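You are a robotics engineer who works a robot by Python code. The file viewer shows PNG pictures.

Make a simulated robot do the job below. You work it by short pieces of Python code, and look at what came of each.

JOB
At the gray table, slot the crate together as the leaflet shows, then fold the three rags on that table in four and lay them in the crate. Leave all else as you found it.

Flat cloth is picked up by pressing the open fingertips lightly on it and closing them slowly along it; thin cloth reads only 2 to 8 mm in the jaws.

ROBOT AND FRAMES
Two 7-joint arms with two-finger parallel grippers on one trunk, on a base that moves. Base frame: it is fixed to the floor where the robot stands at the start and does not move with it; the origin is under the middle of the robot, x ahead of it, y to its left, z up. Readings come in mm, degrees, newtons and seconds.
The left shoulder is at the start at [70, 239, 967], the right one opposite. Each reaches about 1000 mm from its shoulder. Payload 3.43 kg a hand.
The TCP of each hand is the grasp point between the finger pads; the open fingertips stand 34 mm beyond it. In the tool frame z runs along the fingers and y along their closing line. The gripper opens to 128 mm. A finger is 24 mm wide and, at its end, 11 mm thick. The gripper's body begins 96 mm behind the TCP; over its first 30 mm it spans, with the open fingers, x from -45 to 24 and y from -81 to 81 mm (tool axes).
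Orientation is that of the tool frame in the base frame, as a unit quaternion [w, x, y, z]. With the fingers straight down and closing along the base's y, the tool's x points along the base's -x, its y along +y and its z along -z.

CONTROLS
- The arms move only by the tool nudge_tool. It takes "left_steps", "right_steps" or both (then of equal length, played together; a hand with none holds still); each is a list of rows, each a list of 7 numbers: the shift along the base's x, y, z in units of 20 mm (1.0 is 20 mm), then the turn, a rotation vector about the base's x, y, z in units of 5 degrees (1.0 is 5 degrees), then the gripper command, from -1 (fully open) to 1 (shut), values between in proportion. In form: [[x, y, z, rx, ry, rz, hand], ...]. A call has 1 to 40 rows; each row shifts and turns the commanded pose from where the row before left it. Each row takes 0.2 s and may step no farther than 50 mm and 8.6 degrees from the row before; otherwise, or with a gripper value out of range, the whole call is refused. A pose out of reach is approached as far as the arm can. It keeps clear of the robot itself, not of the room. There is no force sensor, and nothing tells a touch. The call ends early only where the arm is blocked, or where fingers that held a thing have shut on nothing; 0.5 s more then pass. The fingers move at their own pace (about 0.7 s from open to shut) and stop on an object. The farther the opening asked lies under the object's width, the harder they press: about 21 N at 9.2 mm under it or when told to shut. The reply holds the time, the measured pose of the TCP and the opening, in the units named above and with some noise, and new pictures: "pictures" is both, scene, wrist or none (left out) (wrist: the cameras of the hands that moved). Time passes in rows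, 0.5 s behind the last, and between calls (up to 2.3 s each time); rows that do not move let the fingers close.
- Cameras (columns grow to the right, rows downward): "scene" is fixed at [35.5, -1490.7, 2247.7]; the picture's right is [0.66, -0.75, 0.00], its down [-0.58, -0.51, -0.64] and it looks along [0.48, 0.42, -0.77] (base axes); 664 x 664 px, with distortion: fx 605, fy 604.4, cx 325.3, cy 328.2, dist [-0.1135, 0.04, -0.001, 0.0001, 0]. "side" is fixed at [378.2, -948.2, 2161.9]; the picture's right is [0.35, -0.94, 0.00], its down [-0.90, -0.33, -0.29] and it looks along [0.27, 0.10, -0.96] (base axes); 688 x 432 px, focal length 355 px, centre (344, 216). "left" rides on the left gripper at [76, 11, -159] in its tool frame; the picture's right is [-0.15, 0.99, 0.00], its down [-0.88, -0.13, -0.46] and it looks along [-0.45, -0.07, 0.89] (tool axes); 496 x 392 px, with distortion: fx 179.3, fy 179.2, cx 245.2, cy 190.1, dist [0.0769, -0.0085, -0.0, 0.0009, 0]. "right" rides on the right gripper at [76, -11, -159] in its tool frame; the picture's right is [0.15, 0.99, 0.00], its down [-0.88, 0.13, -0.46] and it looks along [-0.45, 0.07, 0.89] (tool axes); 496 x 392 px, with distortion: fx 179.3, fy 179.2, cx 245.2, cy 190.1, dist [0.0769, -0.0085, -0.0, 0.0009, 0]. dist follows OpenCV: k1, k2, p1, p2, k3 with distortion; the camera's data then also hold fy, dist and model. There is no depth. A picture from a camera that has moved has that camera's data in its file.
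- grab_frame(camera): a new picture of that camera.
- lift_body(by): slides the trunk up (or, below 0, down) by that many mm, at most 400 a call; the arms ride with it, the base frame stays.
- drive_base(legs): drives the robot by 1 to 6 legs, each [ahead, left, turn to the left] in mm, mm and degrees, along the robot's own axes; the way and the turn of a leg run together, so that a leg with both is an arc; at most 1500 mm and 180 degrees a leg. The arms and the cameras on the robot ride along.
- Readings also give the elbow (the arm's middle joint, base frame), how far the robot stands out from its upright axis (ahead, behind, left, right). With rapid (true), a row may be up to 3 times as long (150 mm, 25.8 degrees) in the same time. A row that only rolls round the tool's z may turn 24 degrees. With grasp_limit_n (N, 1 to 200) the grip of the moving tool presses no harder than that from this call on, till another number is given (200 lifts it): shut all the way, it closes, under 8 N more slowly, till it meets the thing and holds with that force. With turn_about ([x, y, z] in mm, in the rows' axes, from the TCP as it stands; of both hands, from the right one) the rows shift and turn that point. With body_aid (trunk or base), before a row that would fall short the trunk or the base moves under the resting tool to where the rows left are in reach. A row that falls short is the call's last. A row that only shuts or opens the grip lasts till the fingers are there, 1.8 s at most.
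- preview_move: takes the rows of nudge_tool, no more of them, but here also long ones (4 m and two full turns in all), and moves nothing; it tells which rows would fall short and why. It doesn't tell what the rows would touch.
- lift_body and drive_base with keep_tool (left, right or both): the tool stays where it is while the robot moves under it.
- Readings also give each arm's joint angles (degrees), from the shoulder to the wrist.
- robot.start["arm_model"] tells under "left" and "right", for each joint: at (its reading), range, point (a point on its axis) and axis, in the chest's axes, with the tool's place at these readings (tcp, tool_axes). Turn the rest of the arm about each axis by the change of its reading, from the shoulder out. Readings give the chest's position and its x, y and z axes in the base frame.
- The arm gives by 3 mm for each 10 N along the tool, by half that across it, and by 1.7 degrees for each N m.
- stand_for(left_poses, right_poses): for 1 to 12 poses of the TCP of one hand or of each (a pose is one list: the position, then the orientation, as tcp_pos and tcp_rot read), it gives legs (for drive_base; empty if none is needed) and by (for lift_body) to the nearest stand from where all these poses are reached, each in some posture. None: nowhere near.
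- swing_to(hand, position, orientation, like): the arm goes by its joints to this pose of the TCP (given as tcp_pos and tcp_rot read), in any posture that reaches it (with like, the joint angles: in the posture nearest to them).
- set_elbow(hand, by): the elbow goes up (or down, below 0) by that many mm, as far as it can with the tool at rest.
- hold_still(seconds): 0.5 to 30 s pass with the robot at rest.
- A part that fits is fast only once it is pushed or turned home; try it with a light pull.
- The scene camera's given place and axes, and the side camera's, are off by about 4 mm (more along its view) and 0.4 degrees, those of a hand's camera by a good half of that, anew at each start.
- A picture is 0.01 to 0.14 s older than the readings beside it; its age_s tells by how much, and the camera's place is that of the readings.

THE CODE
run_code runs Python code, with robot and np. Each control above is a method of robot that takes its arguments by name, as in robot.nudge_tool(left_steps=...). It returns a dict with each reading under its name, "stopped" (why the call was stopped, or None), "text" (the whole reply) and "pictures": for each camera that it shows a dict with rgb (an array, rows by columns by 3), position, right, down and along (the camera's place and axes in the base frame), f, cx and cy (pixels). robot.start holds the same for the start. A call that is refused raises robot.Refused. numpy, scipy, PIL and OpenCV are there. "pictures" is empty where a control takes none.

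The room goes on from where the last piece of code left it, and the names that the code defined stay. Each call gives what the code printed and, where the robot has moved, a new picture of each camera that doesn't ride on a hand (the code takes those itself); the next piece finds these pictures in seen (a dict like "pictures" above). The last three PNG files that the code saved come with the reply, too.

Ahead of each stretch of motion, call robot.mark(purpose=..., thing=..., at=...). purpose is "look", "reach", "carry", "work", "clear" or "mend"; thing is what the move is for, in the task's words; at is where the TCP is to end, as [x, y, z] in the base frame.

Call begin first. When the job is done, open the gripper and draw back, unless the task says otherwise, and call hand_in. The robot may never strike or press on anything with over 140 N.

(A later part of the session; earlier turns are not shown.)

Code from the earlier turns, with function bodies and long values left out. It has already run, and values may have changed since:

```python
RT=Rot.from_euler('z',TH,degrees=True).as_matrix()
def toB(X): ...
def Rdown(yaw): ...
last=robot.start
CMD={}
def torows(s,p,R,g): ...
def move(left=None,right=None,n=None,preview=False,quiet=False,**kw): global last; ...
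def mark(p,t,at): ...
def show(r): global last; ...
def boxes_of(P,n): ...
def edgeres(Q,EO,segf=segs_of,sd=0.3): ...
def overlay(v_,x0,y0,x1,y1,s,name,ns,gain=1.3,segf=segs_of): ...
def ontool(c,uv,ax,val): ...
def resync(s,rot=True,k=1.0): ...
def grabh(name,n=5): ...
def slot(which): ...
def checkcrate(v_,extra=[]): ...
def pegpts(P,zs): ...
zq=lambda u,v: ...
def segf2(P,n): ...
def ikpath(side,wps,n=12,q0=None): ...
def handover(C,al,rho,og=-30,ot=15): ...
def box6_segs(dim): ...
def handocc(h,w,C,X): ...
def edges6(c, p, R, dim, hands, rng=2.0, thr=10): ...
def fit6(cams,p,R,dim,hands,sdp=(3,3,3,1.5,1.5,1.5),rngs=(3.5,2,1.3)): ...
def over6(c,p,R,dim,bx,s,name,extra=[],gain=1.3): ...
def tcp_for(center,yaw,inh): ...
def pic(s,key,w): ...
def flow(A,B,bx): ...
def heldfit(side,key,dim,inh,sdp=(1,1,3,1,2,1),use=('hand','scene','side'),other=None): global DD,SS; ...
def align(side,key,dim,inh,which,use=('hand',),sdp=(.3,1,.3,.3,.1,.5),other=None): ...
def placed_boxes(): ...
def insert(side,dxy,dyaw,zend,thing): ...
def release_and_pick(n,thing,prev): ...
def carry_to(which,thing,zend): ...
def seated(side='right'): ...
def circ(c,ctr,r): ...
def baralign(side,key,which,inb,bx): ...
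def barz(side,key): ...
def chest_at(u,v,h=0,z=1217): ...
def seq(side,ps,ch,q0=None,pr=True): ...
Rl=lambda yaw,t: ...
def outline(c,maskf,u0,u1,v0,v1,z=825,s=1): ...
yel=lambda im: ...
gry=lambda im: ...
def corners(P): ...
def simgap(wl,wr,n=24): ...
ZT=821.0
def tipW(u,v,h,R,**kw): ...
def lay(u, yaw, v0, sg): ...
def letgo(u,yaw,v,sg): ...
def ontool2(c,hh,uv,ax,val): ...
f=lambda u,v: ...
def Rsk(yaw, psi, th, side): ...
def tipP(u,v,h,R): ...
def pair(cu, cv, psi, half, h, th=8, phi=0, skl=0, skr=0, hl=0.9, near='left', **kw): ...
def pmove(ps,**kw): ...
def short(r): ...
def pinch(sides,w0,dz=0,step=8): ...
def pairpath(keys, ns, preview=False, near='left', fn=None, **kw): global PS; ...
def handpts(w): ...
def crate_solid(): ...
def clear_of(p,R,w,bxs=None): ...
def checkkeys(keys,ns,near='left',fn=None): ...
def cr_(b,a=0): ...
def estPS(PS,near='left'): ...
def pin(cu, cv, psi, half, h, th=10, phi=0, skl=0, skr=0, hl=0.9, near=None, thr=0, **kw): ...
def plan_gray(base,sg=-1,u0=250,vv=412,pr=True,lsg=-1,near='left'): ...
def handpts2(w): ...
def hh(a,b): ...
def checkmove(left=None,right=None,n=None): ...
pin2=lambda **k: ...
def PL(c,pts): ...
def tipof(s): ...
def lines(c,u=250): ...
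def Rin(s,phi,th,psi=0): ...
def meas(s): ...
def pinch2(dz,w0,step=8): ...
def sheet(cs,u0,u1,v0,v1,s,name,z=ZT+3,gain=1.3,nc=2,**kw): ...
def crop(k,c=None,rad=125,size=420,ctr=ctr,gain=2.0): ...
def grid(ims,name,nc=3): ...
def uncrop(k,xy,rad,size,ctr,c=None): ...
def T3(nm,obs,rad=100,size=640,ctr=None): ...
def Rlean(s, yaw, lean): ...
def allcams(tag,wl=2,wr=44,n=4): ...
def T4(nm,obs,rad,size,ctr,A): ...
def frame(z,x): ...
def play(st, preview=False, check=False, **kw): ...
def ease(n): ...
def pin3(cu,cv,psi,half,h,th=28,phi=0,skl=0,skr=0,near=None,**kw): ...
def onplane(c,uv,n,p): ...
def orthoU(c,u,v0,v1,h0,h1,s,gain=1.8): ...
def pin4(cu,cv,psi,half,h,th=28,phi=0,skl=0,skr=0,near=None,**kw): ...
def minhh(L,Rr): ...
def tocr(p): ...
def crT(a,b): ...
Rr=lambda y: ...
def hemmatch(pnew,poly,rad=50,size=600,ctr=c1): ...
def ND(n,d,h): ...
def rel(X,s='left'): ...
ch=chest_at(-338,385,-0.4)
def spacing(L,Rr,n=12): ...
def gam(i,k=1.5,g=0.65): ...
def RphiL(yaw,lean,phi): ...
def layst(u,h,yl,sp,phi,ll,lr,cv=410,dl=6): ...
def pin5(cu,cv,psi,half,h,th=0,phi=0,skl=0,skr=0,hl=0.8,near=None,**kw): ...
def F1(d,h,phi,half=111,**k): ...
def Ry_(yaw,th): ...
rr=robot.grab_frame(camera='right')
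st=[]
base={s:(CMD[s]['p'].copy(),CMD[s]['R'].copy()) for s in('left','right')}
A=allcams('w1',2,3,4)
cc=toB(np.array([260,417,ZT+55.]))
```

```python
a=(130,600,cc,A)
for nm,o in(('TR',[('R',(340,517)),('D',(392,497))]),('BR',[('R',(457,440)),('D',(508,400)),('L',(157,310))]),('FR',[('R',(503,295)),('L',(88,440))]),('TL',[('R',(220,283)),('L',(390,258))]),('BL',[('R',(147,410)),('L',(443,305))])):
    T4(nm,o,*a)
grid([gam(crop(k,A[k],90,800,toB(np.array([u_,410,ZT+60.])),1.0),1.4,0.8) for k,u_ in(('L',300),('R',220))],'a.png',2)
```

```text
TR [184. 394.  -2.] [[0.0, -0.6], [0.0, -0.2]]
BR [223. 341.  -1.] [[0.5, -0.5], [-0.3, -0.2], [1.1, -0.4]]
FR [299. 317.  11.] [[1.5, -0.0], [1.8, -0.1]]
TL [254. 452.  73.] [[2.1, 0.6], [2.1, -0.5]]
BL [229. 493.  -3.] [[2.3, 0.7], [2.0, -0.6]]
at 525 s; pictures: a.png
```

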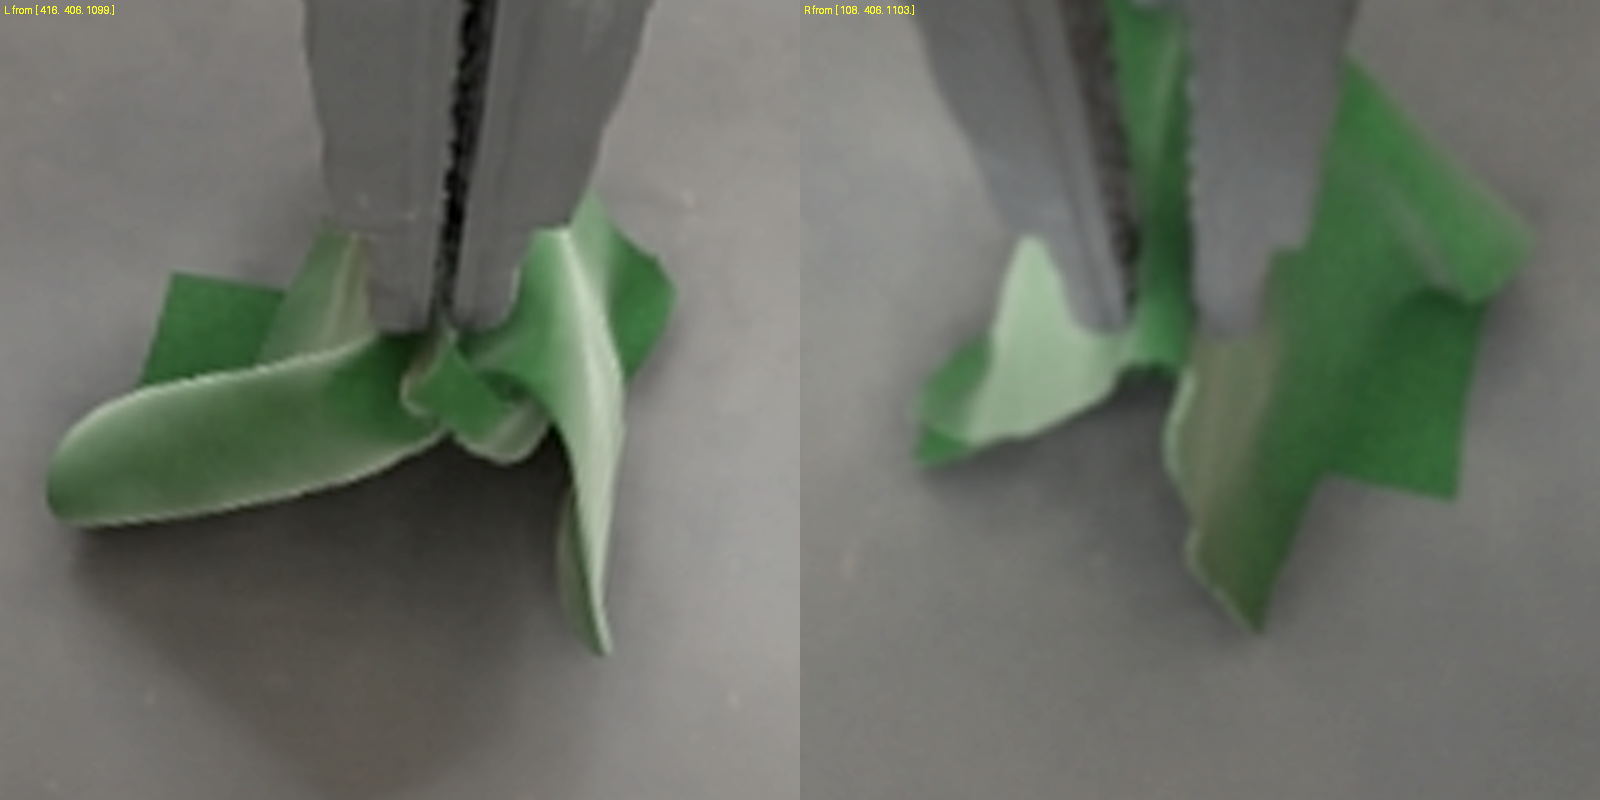

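```python
st=[]
for dz in(118,136,154,168,175):
    st.append({s:(base[s][0]+[0,0,dz],base[s][1],0.) for s in base})
r=play(st)
A=allcams('w2',2,10,4)
cc=toB(np.array([260,417,ZT+110.]))
grid([gam(crop(k,A[k],130,600,cc,1.0),1.3,0.8) for k in 'LRSD'],'a.png',2)
```

```text
left T [ 306.   415.2 1031.3] yaw 179.52 tilt 12.43 w 1.9 q [104, 13, -107, 74, -63, 87, 57] elb [ 148.  682. 1311.]
right T [ 214.5  417.3 1030.9] yaw -0.37 tilt 11.75 w 11.2 q [113, 9, -110, 107, -84, 70, -86] elb [ 126.   99. 1375.]
robot [-338.  385.] -0.4 chest z 1218.1 t 526.3 stopped: None
 err left [ 0.5 -1.4  0.5]
 err right [ 1.1 -0.1 -0.6]
at 527 s; pictures: scene, side, a.png
```

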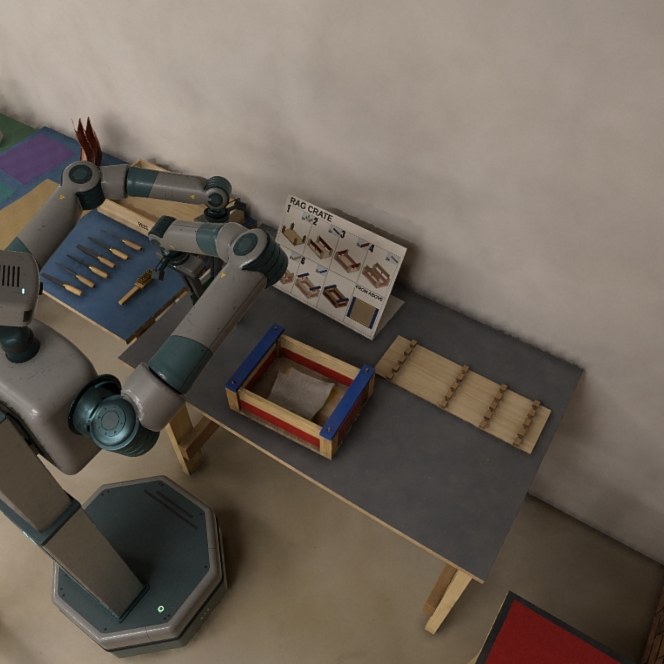

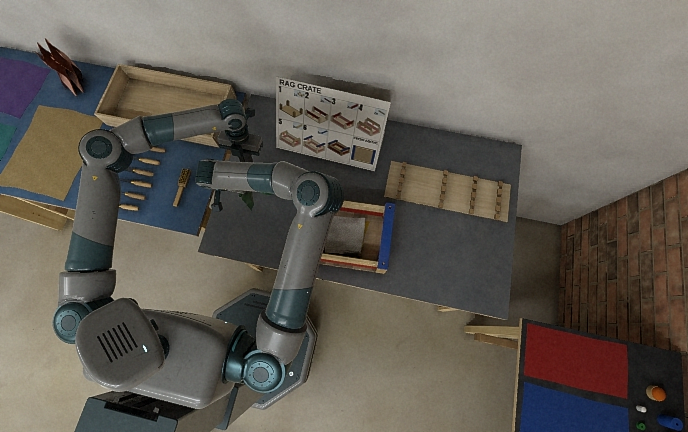

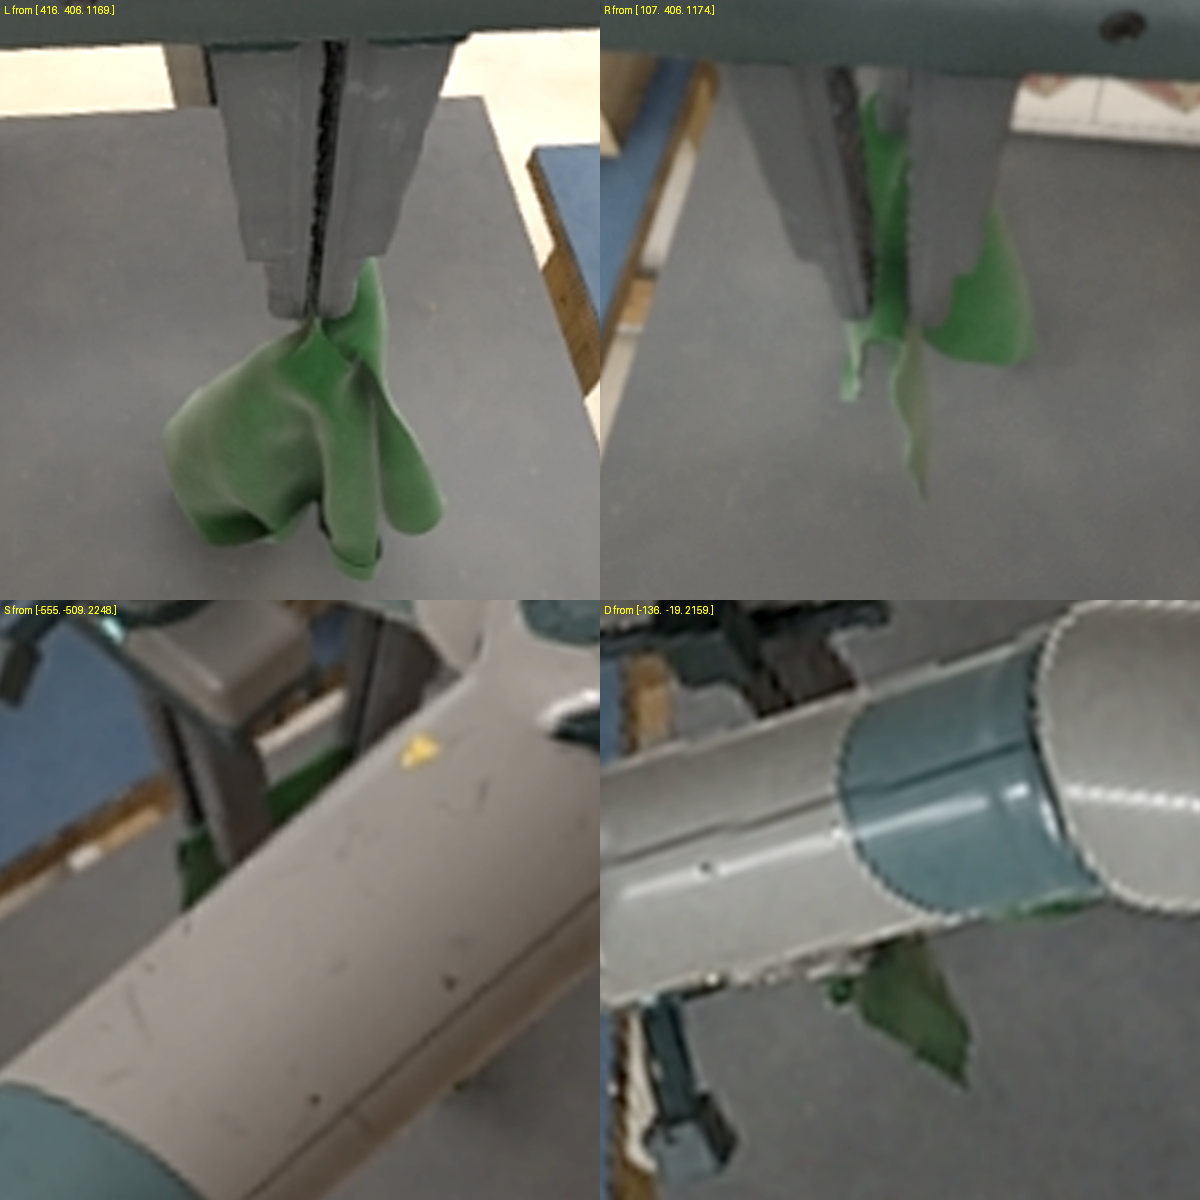

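```python
print(tipof('left')-[0,0,ZT],tipof('right')-[0,0,ZT])
L_=[tipW(300,417,186,Ry_(179.5,12),g=26,sp=5,blend=3),tipW(325,440,235,Ry_(170,12),g=36,blend=20),tipW(310,530,280,Rlean('left',128,14),g=44),tipW(235,560,265,Rlean('left',95,48),g=44),tipW(205,520,250,Rlean('left',88,72),g=44)]
R_=[tipW(220,417,182,Ry_(359.5,12),g=0,sp=5,blend=3),tipW(212,405,235,Ry_(357,11),g=0,blend=20),tipW(200,360,310,Ry_(325,6),g=0),tipW(198,330,355,Ry_(285,1),g=0),tipW(198,325,360,Rdown(270),g=0)]
print(minhh(L_,R_)); checkmove(L_,R_); r=move(L_,R_,preview=True)
for s,w_ in(('left',L_),('right',R_)): seq(s,[(str(i),w['p'],w['R']) for i,w in enumerate(w_)],ch)
```

```text
[298.498515   416.65966512 176.55811012] [220.501485   417.34033488 177.26499192]
32.7848743205961
21 rows (hands, crate, table): [(44, 209, 177), (46, 204, 182), (58, 217, 203), (68, 226, 232), (64, 227, 240), (52, 228, 247), (33, 230, 254), (45, 234, 260), (60, 237, 266), (75, 242, 271), (88, 244, 272), (101, 247, 270), (112, 250, 266), (126, 253, 263), (133, 256, 260), (151, 259, 258), (175, 262, 255), (205, 265, 250), (210, 268, 245), (207, 269, 241), (205, 269, 239)]
21 rows: every row is in reach
   left 0 [104, 12, -107, 72, -62, 88, 56] err 0.0 [ 149.  681. 1312.]
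   left 1 [106, 11, -106, 65, -62, 95, 41] err 0.0 [ 145.  673. 1330.]
   left 2 [109, 37, -96, 98, -76, 80, 8] err 0.0 [  76.  857. 1333.]
   left 3 [89, 61, -81, 109, -57, 60, -43] err 0.0 [ -30.  985. 1219.]
   left 4 [68, 62, -71, 108, -36, 51, -71] err 0.0 [ -49.  989. 1142.]
   right 0 [113, 10, -110, 107, -84, 70, -86] err 0.0 [ 127.  100. 1376.]
   right 1 [117, 12, -107, 107, -78, 73, -87] err 0.0 [ 111.   84. 1406.]
   right 2 [125, 16, -107, 103, -63, 80, -66] err 0.0 [  78.   57. 1453.]
   right 3 [132, 19, -112, 99, -52, 81, -37] err 0.0 [  47.   34. 1486.]
   right 4 [134, 19, -115, 99, -50, 79, -25] err 0.0 [  36.   31. 1496.]
at 527 s; pictures: scene, side
```

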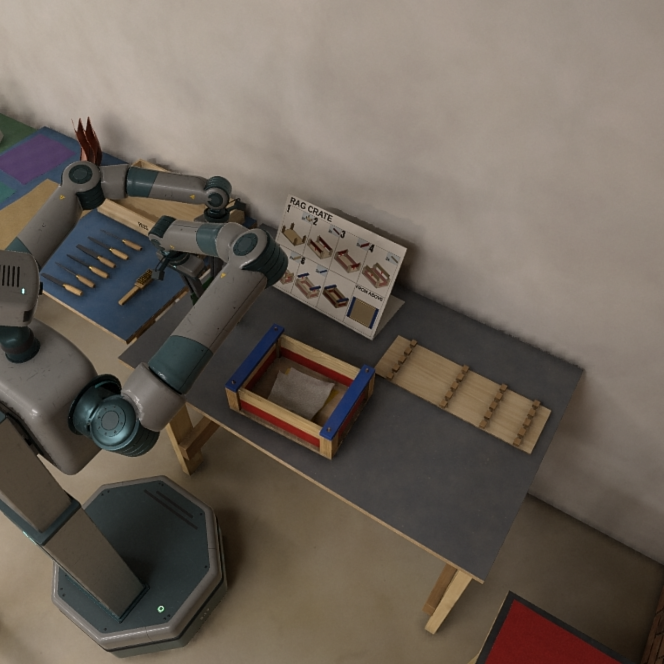

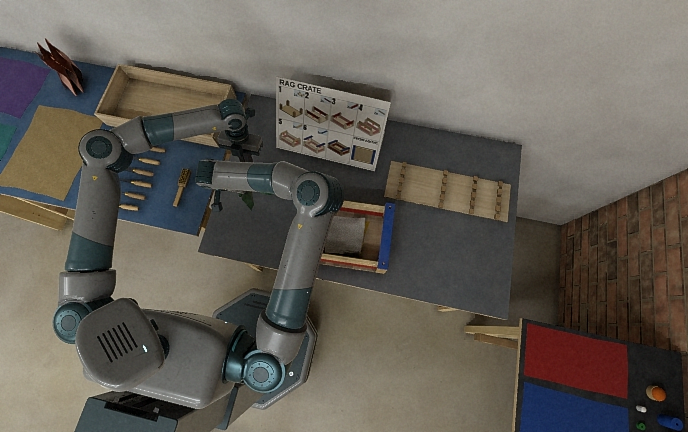

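```python
mark('mend','green rag',R_[-1]['p'])
r=move(L_,R_)
A=allcams('w3',44,10,2)
A=allcams('w3',44,10,4)
cc=toB(np.array([198,335,ZT+240.]))
grid([gam(crop(k,A[k],170,600,cc,1.0),1.3,0.8) for k in 'LRSD'],'a.png',2)
```

```text
left T [ 206.6  552.1 1082.4] yaw 87.80 tilt 71.57 w 43.1 q [71, 63, -75, 109, -34, 51, -72] elb [ -53.  988. 1157.]
right T [ 197.9  325.5 1214.6] yaw -89.92 tilt 0.16 w 9.6 q [134, 19, -114, 99, -50, 79, -23] elb [  36.   26. 1496.]
robot [-338.  385.] -0.4 chest z 1218.7 t 532.6 stopped: None
 err left [ 0.4 -0.2  0.9] [ 0.43 -0.1   0.06]
 err right [-0.1  0.5 -0.4] [-0.01 -0.16  0.08]
at 533 s; pictures: scene, side, a.png
```

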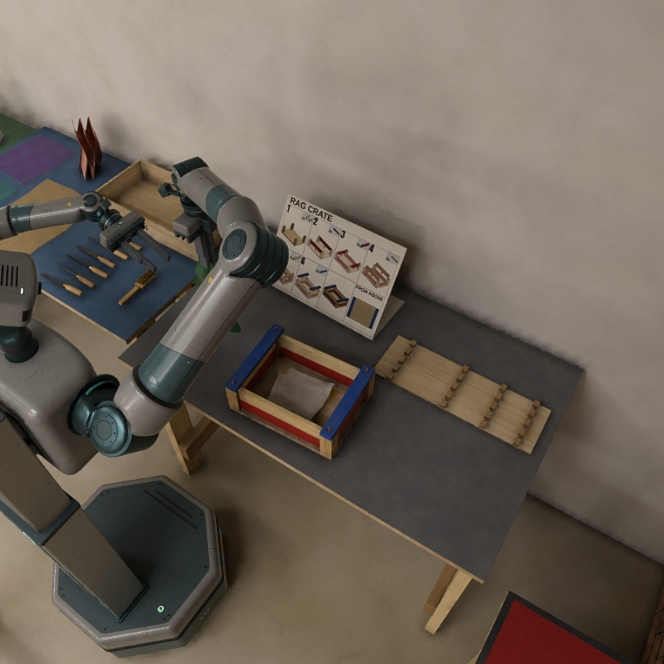

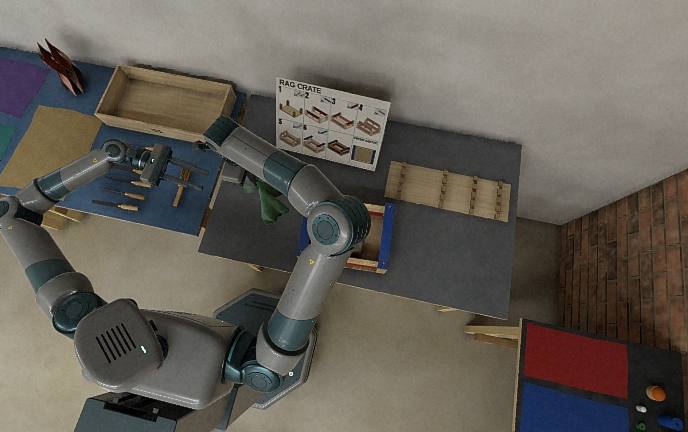

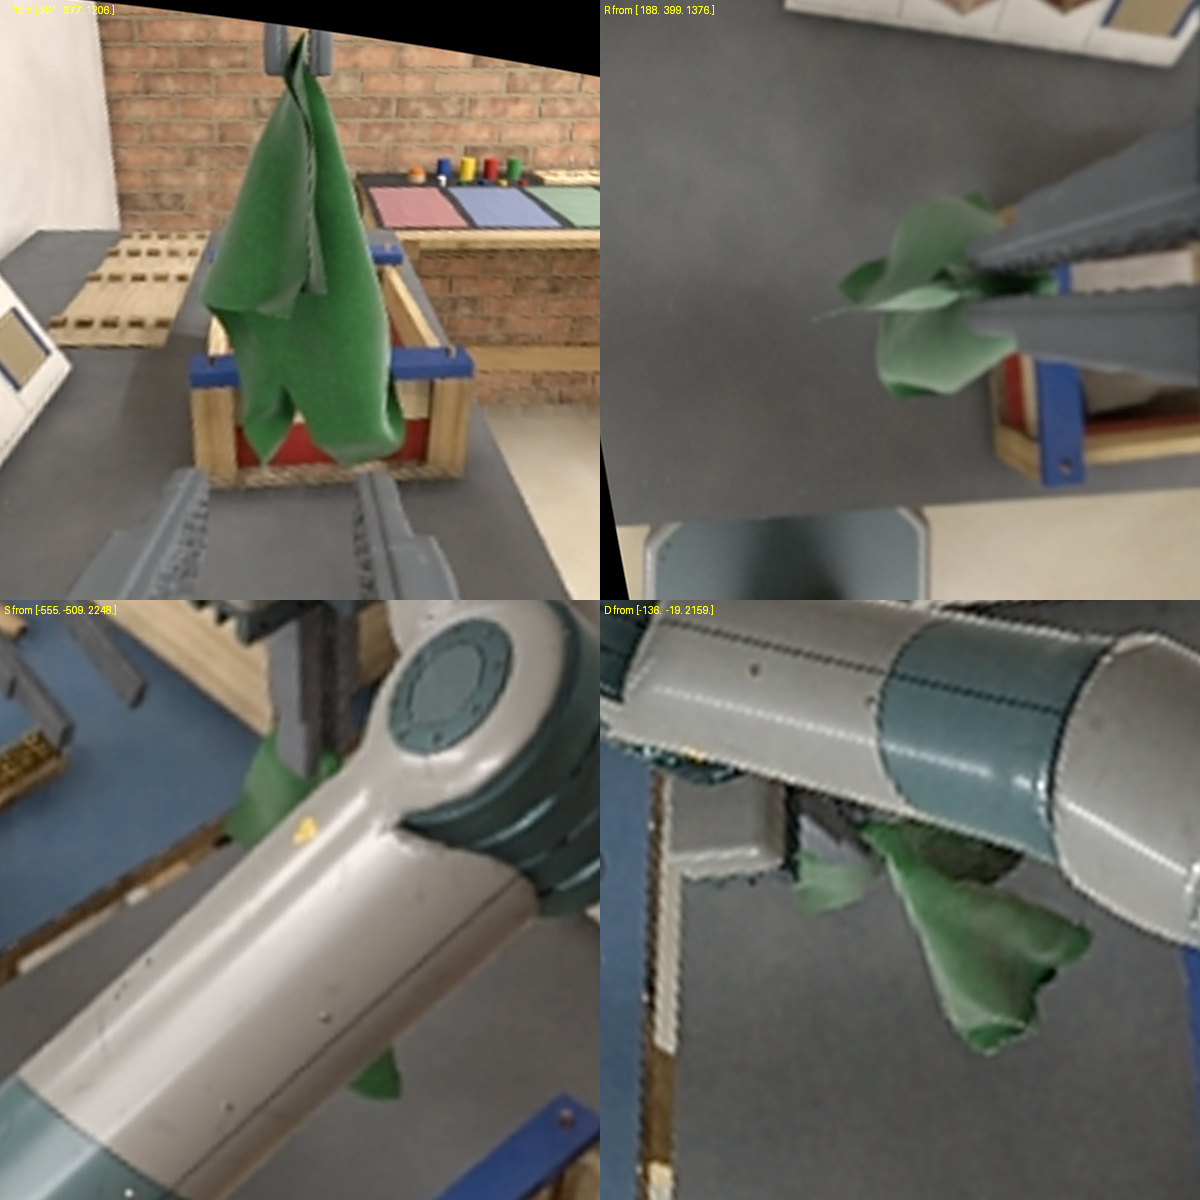

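```python
A=allcams('w4',44,10,6)
c2=toB(np.array([198,385,ZT+270.]))
grid([gam(crop(k,A[k],70,600,c2,1.0),1.5,0.8) for k in 'LRSD'],'a.png',2)
```

```text
at 533 s; pictures: a.png
```

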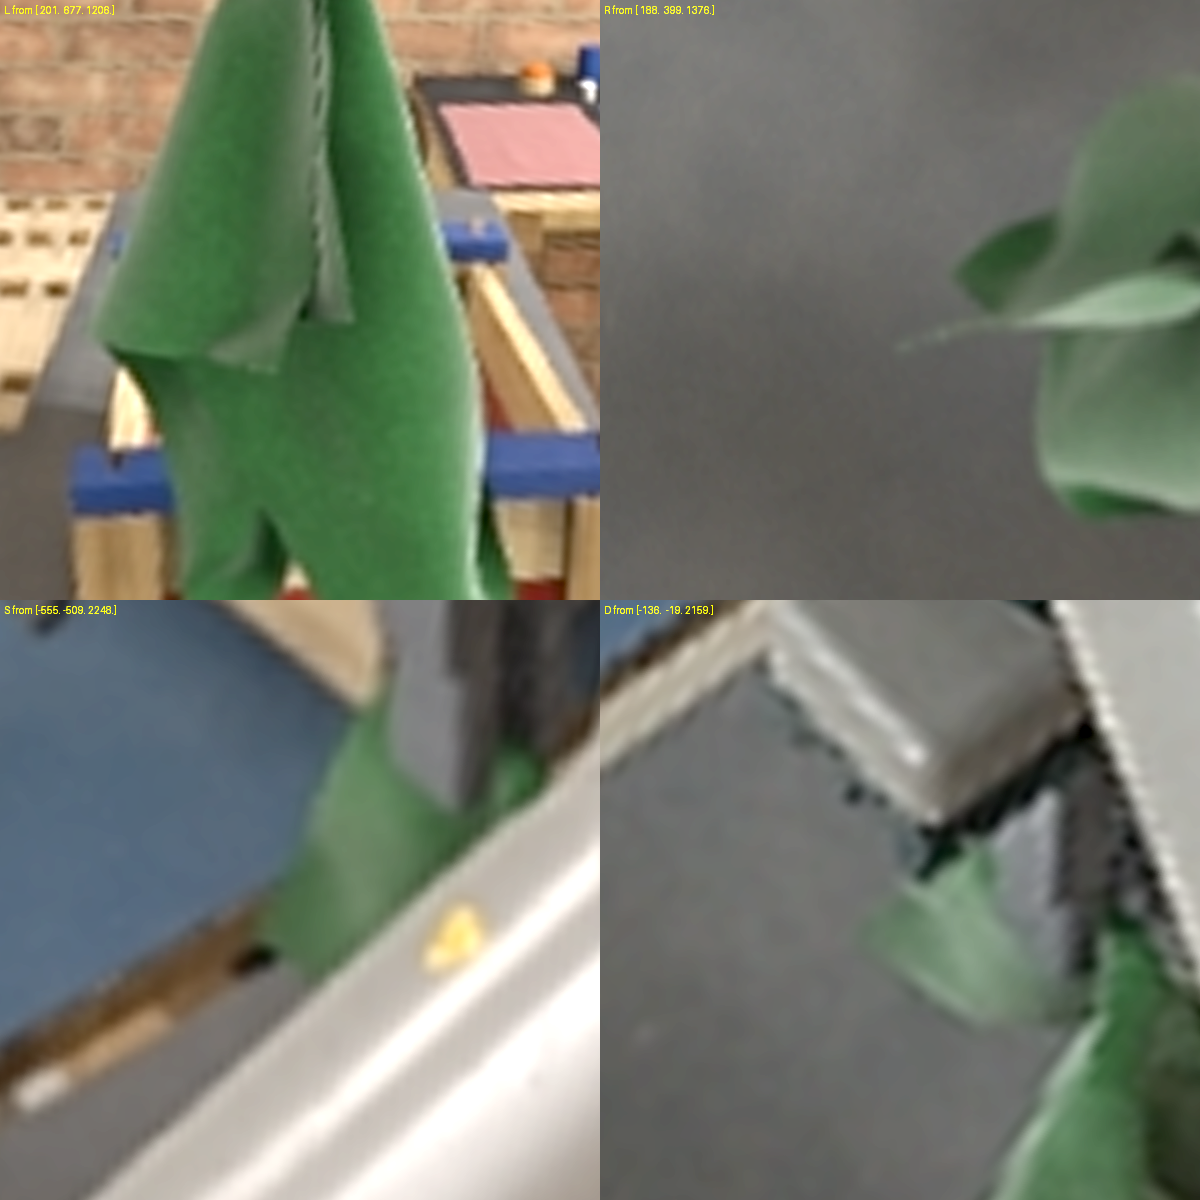

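```python
a=(70,600,c2,A)
Q1=T4('Q1',[('L',(352,322)),('R',(297,350)),('S',(240,335)),('D',(258,335))],*a)
T4('Q1',[('L',(352,322)),('R',(297,350))],*a)
T4('Q1 in',[('L',(315,320)),('R',(400,320))],*a)
Q2=T4('Q2',[('L',(277,372)),('R',(355,272))],*a)
T4('Q2b',[('L',(212,358)),('R',(355,272))],*a)
T4('Q2c',[('L',(277,372)),('R',(390,310))],*a)
T4('far bulge',[('L',(95,335)),('R',(570,80))],*a)
```

```text
Q1 [185. 387. 265.] [[0.3, -0.1], [-0.5, -1.1], [1.2, -0.2], [-0.3, 0.2]]
Q1 [186. 385. 264.] [[-0.2, 0.0], [-0.2, -0.0]]
Q1 in [194. 359. 254.] [[0.1, -0.0], [0.1, 0.0]]
Q2 [205. 370. 244.] [[-0.7, 0.1], [-0.8, -0.2]]
Q2b [213. 370. 248.] [[4.0, -0.5], [4.4, 0.6]]
Q2c [200. 360. 240.] [[2.0, -0.3], [2.1, 0.4]]
far bulge [259. 309. 229.] [[-0.4, -0.0], [-0.4, -0.0]]
at 533 s; pictures: none, as the robot has not moved
```

```python
RL=Rlean('left',100,82); Rt=RT.T@RL; nfar=Rt[:,1]*np.sign(Rt[0,1]); print(Rt.round(2))
g=28; Q1=np.array([186,386,264.])
tg=Q1+Rt[:,2]*18.5+Rt[:,0]*4-nfar*(g/2-5.5)
wp=[tipW(*(tg-Rt[:,2]*70+[0,0,-4]),Rlean('left',98,81),g=30),tipW(*(tg-Rt[:,2]*30),RL,g=g,sp=24),tipW(*tg,RL,g=g,sp=14)]
print(tg); checkmove(wp); r=move(wp,preview=True); seq('left',[(str(i),w['p'],w['R']) for i,w in enumerate(wp)],ch)
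if 'every row' in r['text']:
    mark('reach','green rag corner',wp[-1]['p'])
    r=move(wp)
    A=allcams('w5',g,10,4)
    c2=toB(np.array([190,375,ZT+265.]))
    grid([gam(crop(k,A[k],55,600,c2,1.0),1.5,0.8) for k in 'LR'],'a.png',2)
```

```text
[[ 0.02 -0.98  0.17]
 [-0.14 -0.17 -0.98]
 [ 0.99  0.   -0.14]]
[180.90703026 365.93411757 265.38636991]
8 rows (hands, crate, table): [(188, 269, 243), (157, 269, 247), (128, 269, 245), (111, 261, 244), (99, 243, 242), (93, 232, 241), (89, 222, 239), (88, 217, 238)]
8 rows: every row is in reach
   left 0 [70, 62, -80, 126, -38, 20, -65] err 0.0 [ -45.  987. 1143.]
   left 1 [75, 57, -88, 127, -41, 10, -62] err 0.0 [ -11.  965. 1153.]
   left 2 [79, 53, -93, 126, -42, 6, -61] err 0.0 [  17.  944. 1161.]
left T [ 175.1  398.1 1091.9] yaw 98.99 tilt 81.89 w 27.0 q [78, 53, -91, 127, -49, 7, -54] elb [  11.  942. 1158.]
right T [ 198.2  324.2 1214.9] yaw -89.92 tilt 0.16 w 9.6 q [134, 19, -114, 99, -50, 79, -24] elb [  36.   26. 1496.]
robot [-338.  385.] -0.4 chest z 1218.7 t 535.5 stopped: None
 err left [ 0.  -1.   0.8] [ 0.13 -0.11 -0.1 ]
at 536 s; pictures: scene, side, a.png
```

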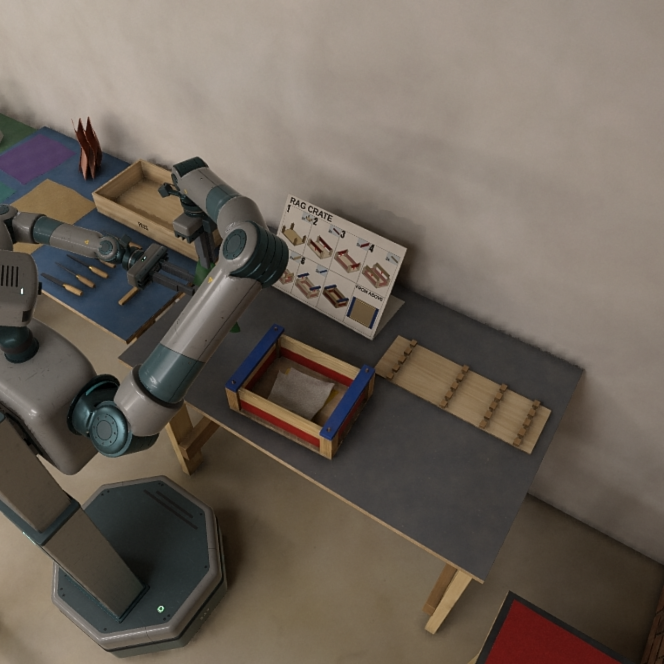

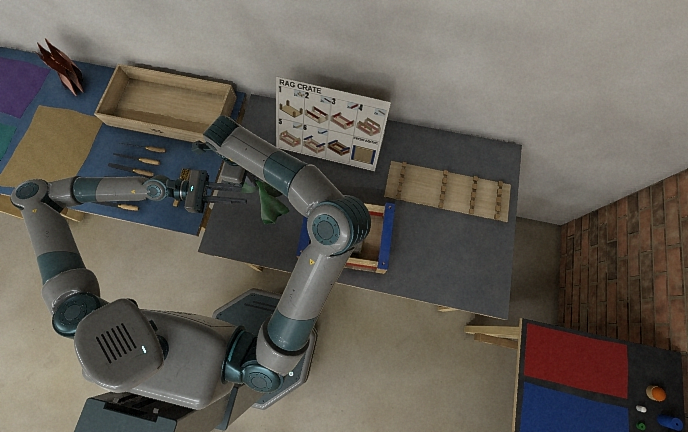

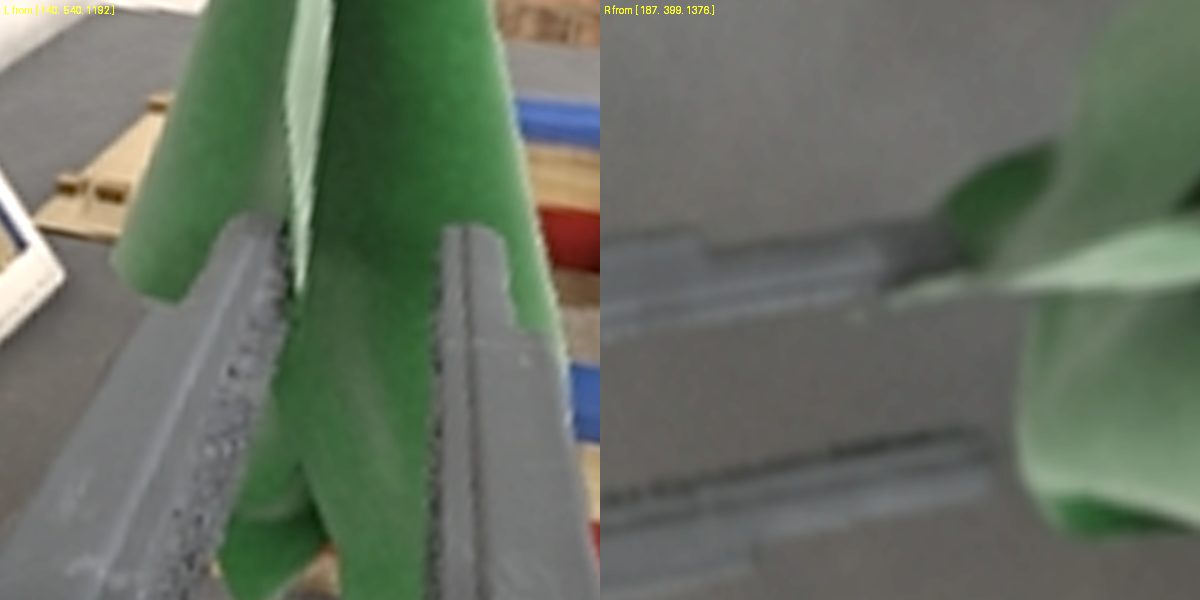

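```python
p0=CMD['left']['p'].copy()
ps=[p0+nfar*y for y in(2,5,9,10.5,10.5)]
gs=[28.,22.,14.,0.,0.]
r=robot.nudge_tool(left_steps=torows('left',ps,[RL]*5,gs)); CMD['left']={'p':ps[-1],'R':RL,'g':0.}; show(r)
A=allcams('w6',2,10,3)
grid([gam(crop(k,A[k],55,600,c2,1.0),1.5,0.8) for k in 'LR'],'a.png',2)
print(tipof('left')-[0,0,ZT],tipof('right')-[0,0,ZT],np.linalg.norm(tipof('left')-tipof('right')))
```

```text
left T [ 185.1  399.6 1091.9] yaw 100.53 tilt 82.03 w 1.9 q [76, 53, -89, 125, -49, 8, -55] elb [  11.  941. 1153.]
right T [ 198.4  324.1 1214.8] yaw -89.92 tilt 0.16 w 9.6 q [134, 19, -114, 99, -50, 79, -24] elb [  36.   26. 1496.]
robot [-338.  385.] -0.4 chest z 1218.7 t 536.7 stopped: None
[191.24751167 367.75742343 265.38636991] [198. 325. 360.] 104.04581854513239
at 537 s; pictures: scene, side, a.png
```

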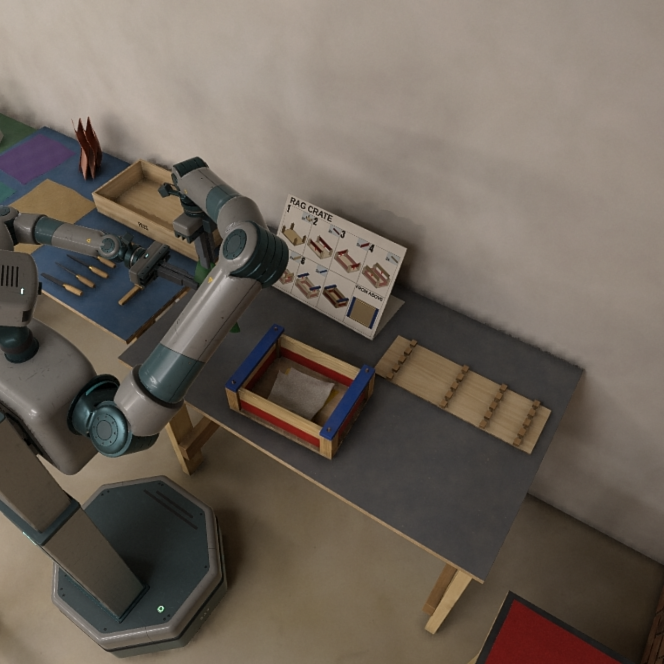

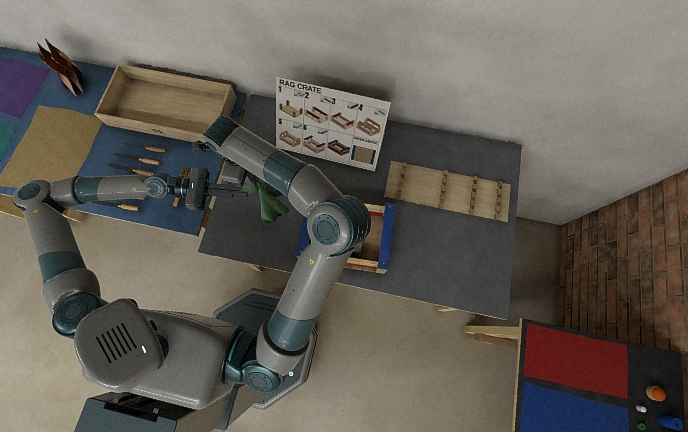

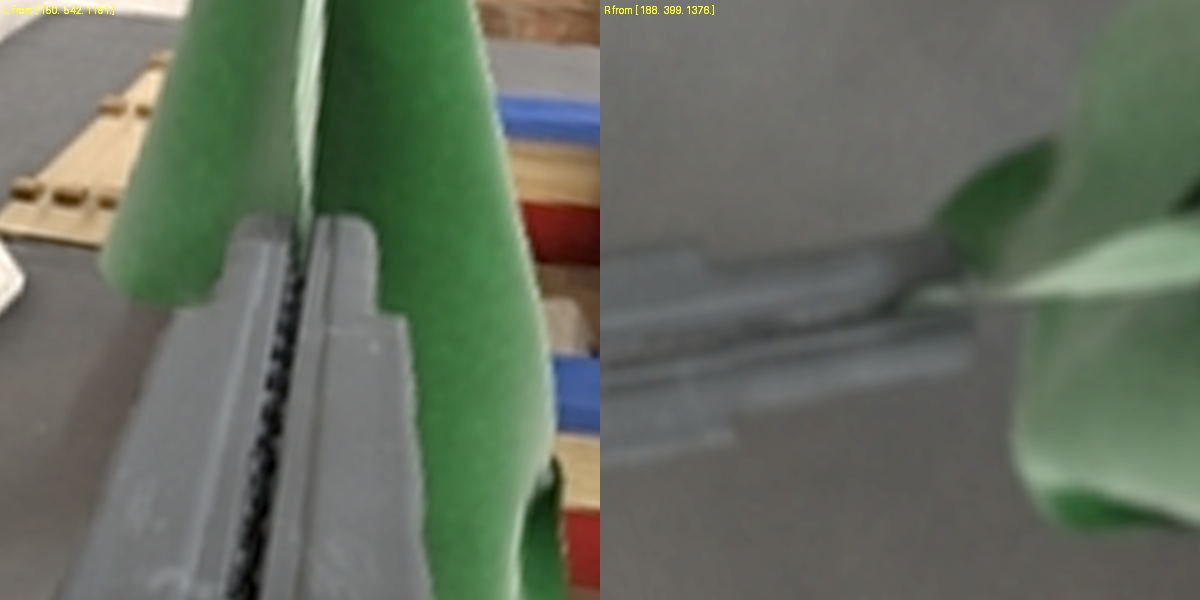

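```python
L1=[tipW(190,425,310,Rlean('left',95,72),g=0),tipW(192,462,385,Rlean('left',90,56),g=0)]
R1=[tipW(198,345,368,Rlean('right',270,6),g=0),tipW(198,362,385,Rlean('right',270,14),g=0)]
spacing(L1,R1); print(minhh(L1,R1)); r=move(L1,R1,preview=True)
L2=[tipW(192,462,388,Rlean('left',90,55),g=0,sp=3,blend=2),tipW(194,462,410,Rlean('left',90,35),g=0,sp=10),tipW(200,440,425,Rlean('left',90,-12),g=0,sp=10)]
R2=[tipW(198,362,389,Rlean('right',270,15),g=34,sp=5,blend=3),tipW(198,335,405,Rlean('right',270,24),g=44,blend=15),tipW(198,255,310,Rlean('right',270,50),g=44),tipW(200,260,215,Rlean('right',270,70),g=44)]
q=seq('left',[(str(i),w['p'],w['R']) for i,w in enumerate(L1+L2)],ch)
q=seq('right',[(str(i),w['p'],w['R']) for i,w in enumerate(R1+R2)],ch)
```

```text
[102, 100, 98, 97, 97, 96, 95, 94, 95, 96, 99, 100]
74.84664955261269
6 rows: every row is in reach
   left 0 [88, 58, -88, 122, -45, 28, -49] err 0.0 [  -8.  969. 1208.]
   left 1 [106, 55, -88, 113, -44, 52, -39] err 0.0 [  -1.  956. 1292.]
   left 2 [107, 54, -89, 113, -44, 53, -38] err 0.0 [   0.  953. 1297.]
   left 3 [119, 44, -94, 106, -49, 69, -27] err 0.0 [  24.  899. 1378.]
   left 4 [132, 13, -106, 87, -53, 100, -22] err 0.0 [  54.  689. 1496.]
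   right 0 [132, 21, -112, 99, -49, 76, -24] err 0.0 [  40.   19. 1487.]
   right 1 [131, 24, -109, 99, -47, 72, -25] err 0.0 [  38.   -1. 1478.]
   right 2 [131, 25, -109, 99, -47, 72, -25] err 0.0 [  37.   -5. 1477.]
   right 3 [130, 33, -107, 102, -45, 69, -29] err 0.0 [  22.  -63. 1453.]
   right 4 [111, 58, -105, 112, -42, 52, -51] err 0.0 [ -32. -200. 1304.]
   right 5 [83, 62, -95, 110, -26, 42, -82] err 0.0 [ -46. -218. 1189.]
at 537 s; pictures: scene, side
```

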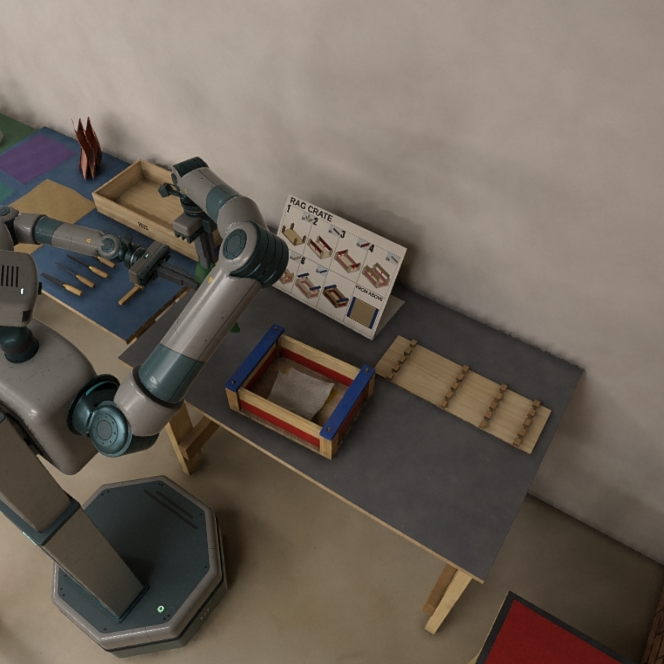

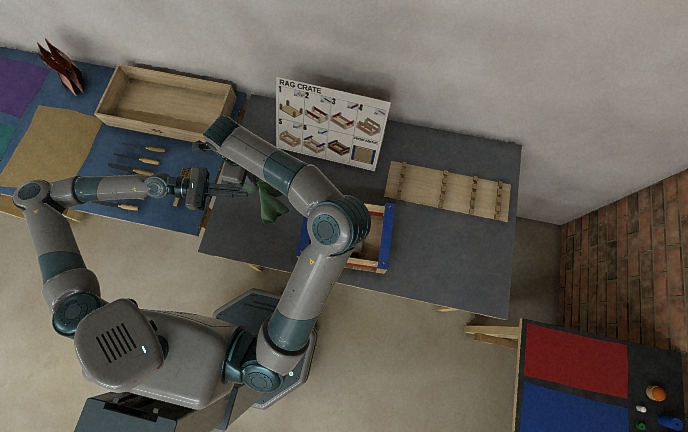

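```python
L1=[tipW(190,425,310,Rlean('left',95,66),g=0),tipW(192,455,370,Rlean('left',90,42),g=0),tipW(194,458,405,Rlean('left',90,18),g=0)]
R1=[tipW(198,345,368,Rlean('right',270,12),g=0),tipW(198,358,378,Rlean('right',270,30),g=0),tipW(198,364,380,Rlean('right',270,46),g=0)]
spacing(L1,R1); m=minhh(L1,R1); print(m); r=move(L1,R1,preview=True)
if m>30 and 'every row' in r['text']:
    mark('mend','green rag',L1[-1]['p'])
    r=move(L1,R1)
    L2=[tipW(194,458,408,Rlean('left',90,17),g=0,sp=3,blend=2),tipW(200,440,425,Rlean('left',90,-14),g=0,sp=10)]
    R2=[tipW(198,362,383,Rlean('right',270,47),g=34,sp=5,blend=3),tipW(198,325,392,Rlean('right',270,52),g=44,blend=15),tipW(198,250,310,Rlean('right',270,62),g=44),tipW(200,255,215,Rlean('right',270,70),g=44)]
    m=minhh(L2,R2); print(m); r2=move(L2,R2,preview=True)
    if m>30 and 'every row' in r2['text'] and last['left_opening' if 'left_opening' in last else [k for k in last if k.startswith('left') and ('open' in k or 'width' in k or 'grip' in k)][0]]>1.0:
        r=move(L2,R2)
    A=allcams('w7',2,44,2)
```

```text
[101, 98, 97, 96, 95, 94, 95, 96, 96, 96, 97, 97]
74.71791643338734
10 rows: every row is in reach
left T [ 194.1  467.1 1259. ] yaw 89.91 tilt 17.88 w 1.9 q [131, 34, -106, 103, -48, 75, -26] elb [  20.  832. 1458.]
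right T [ 198.4  338.6 1224. ] yaw -89.99 tilt 46.14 w 2.5 q [118, 42, -101, 110, -45, 49, -33] elb [  27. -126. 1373.]
robot [-338.  385.] -0.4 chest z 1217.9 t 540.4 stopped: None
 err left [ 0.1 -1.4  0.7] [ 0.12 -0.11 -0.05]
 err right [ 0.4 -1.  -0.6] [ 0.14 -0.16 -0.16]
77.09399412570917
9 rows: every row is in reach
left T [ 200.3  430.1 1279.1] yaw 89.65 tilt 14.08 w 1.9 q [137, 11, -112, 88, -50, 97, -25] elb [  33.  672. 1521.]
right T [ 200.   221.4 1046.7] yaw -89.73 tilt 69.85 w 43.7 q [81, 62, -92, 110, -29, 42, -80] elb [ -51. -225. 1183.]
robot [-338.  385.] -0.4 chest z 1218.7 t 544.4 stopped: None
 err left [ 0.3 -1.6  0.1] [ 0.08 -0.07 -0.36]
 err right [ 0.  -1.6 -0.9] [-0.15 -0.13 -0.08]
at 545 s; pictures: scene, side
```

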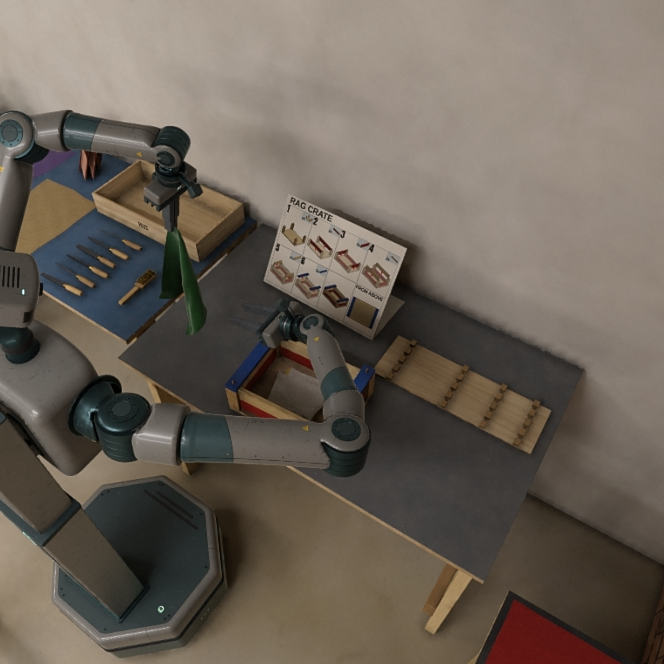

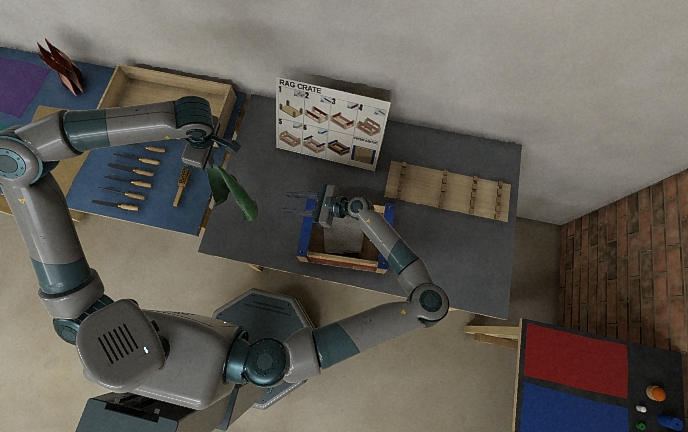

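```python
A=allcams('w8',2,44,4)
A=allcams('w8',2,44,6)
cc=toB(np.array([195,440,ZT+240.]))
grid([gam(crop(k,A[k],200,640,cc,1.0),g_,0.7) for k,g_ in zip('LRSD',(1.1,1.4,1.6,1.6))],'a.png',2)
```

```text
at 548 s; pictures: a.png
```

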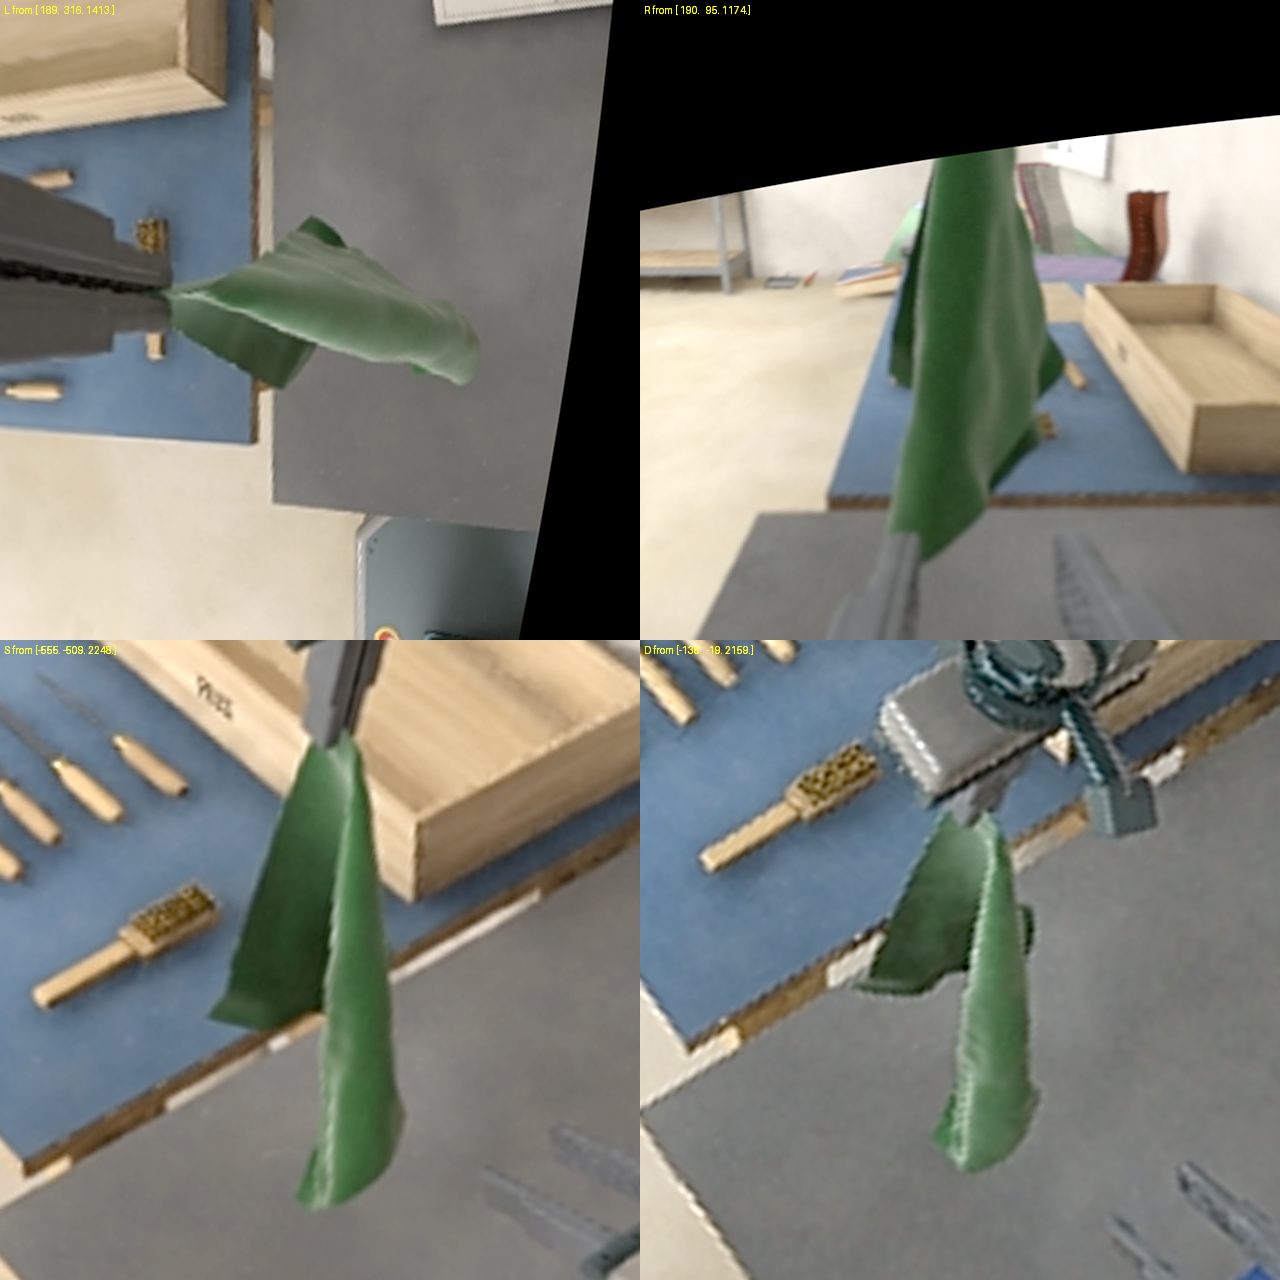

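```python
a=(200,640,cc,A); tp=tipof('left')-[0,0,ZT]
for nm,o in(('Qa',[('S',(210,377)),('D',(215,347)),('L',(283,388)),('R',(250,372))]),('Qa2',[('S',(265,390)),('D',(282,355))]),('Qb',[('L',(312,217)),('R',(424,365))]),('bottom',[('S',(318,570)),('D',(325,532)),('L',(467,383))])):
    X=T4(nm,o,*a); print('    dist',np.linalg.norm(X-tp).round())
```

```text
Qa [145. 488. 183.] [[0.2, -0.4], [-0.3, 0.0], [0.3, -0.3], [-0.1, 0.4]]
    dist 253.0
Qa2 [179. 468. 164.] [[1.8, -0.3], [-1.2, 0.8]]
    dist 264.0
Qb [267. 459. 201.] [[0.2, -0.0], [0.3, 0.0]]
    dist 235.0
bottom [144. 367. 104.] [[2.2, -0.4], [-0.4, 0.6], [1.2, 1.7]]
    dist 334.0
at 548 s; pictures: none, as the robot has not moved
```

```python
L_=[tipW(202,452,428,Rlean('left',150,-14),g=0),tipW(205,462,430,Rlean('left',208,-14),g=0)]
R_=[tipW(188,290,218,Rlean('right',270,70),g=36)]
checkmove(L_,R_); r=move(L_,R_,preview=True); seq('left',[(str(i),w['p'],w['R']) for i,w in enumerate(L_)],ch)
if 'every row' in r['text']:
    mark('mend','green rag',L_[-1]['p'])
    r=move(L_,R_)
    A=allcams('w9',2,36,4)
```

```text
17 rows (hands, crate, table): [(258, 98, 204), (258, 99, 204), (257, 100, 204), (256, 101, 204), (255, 102, 205), (255, 103, 205), (254, 104, 205), (253, 105, 205), (253, 107, 205), (253, 108, 206), (253, 108, 206), (253, 107, 206), (253, 107, 206), (254, 107, 206), (254, 106, 206), (254, 106, 207), (254, 106, 207)]
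17 rows: every row is in reach
   left 0 [139, 9, -126, 79, -32, 96, 20] err 0.0 [  26.  664. 1530.]
   left 1 [147, 10, -141, 83, -15, 83, 63] err 0.0 [ -13.  683. 1559.]
left T [ 212.3  464.2 1284.9] yaw -152.02 tilt 14.25 w 1.9 q [140, 18, -125, 84, -28, 88, 75] elb [  16.  728. 1523.]
right T [ 187.3  257.1 1049.8] yaw -90.30 tilt 69.98 w 37.8 q [82, 60, -94, 115, -31, 36, -76] elb [ -36. -216. 1184.]
robot [-338.  385.] -0.4 chest z 1218.3 t 551.8 stopped: None
 err left [ 0.  -1.7  0.9] [-0.06  0.24 -0.03]
 err right [-0.7 -0.9 -0.8] [-0.02  0.11 -0.01]
at 553 s; pictures: scene, side
```

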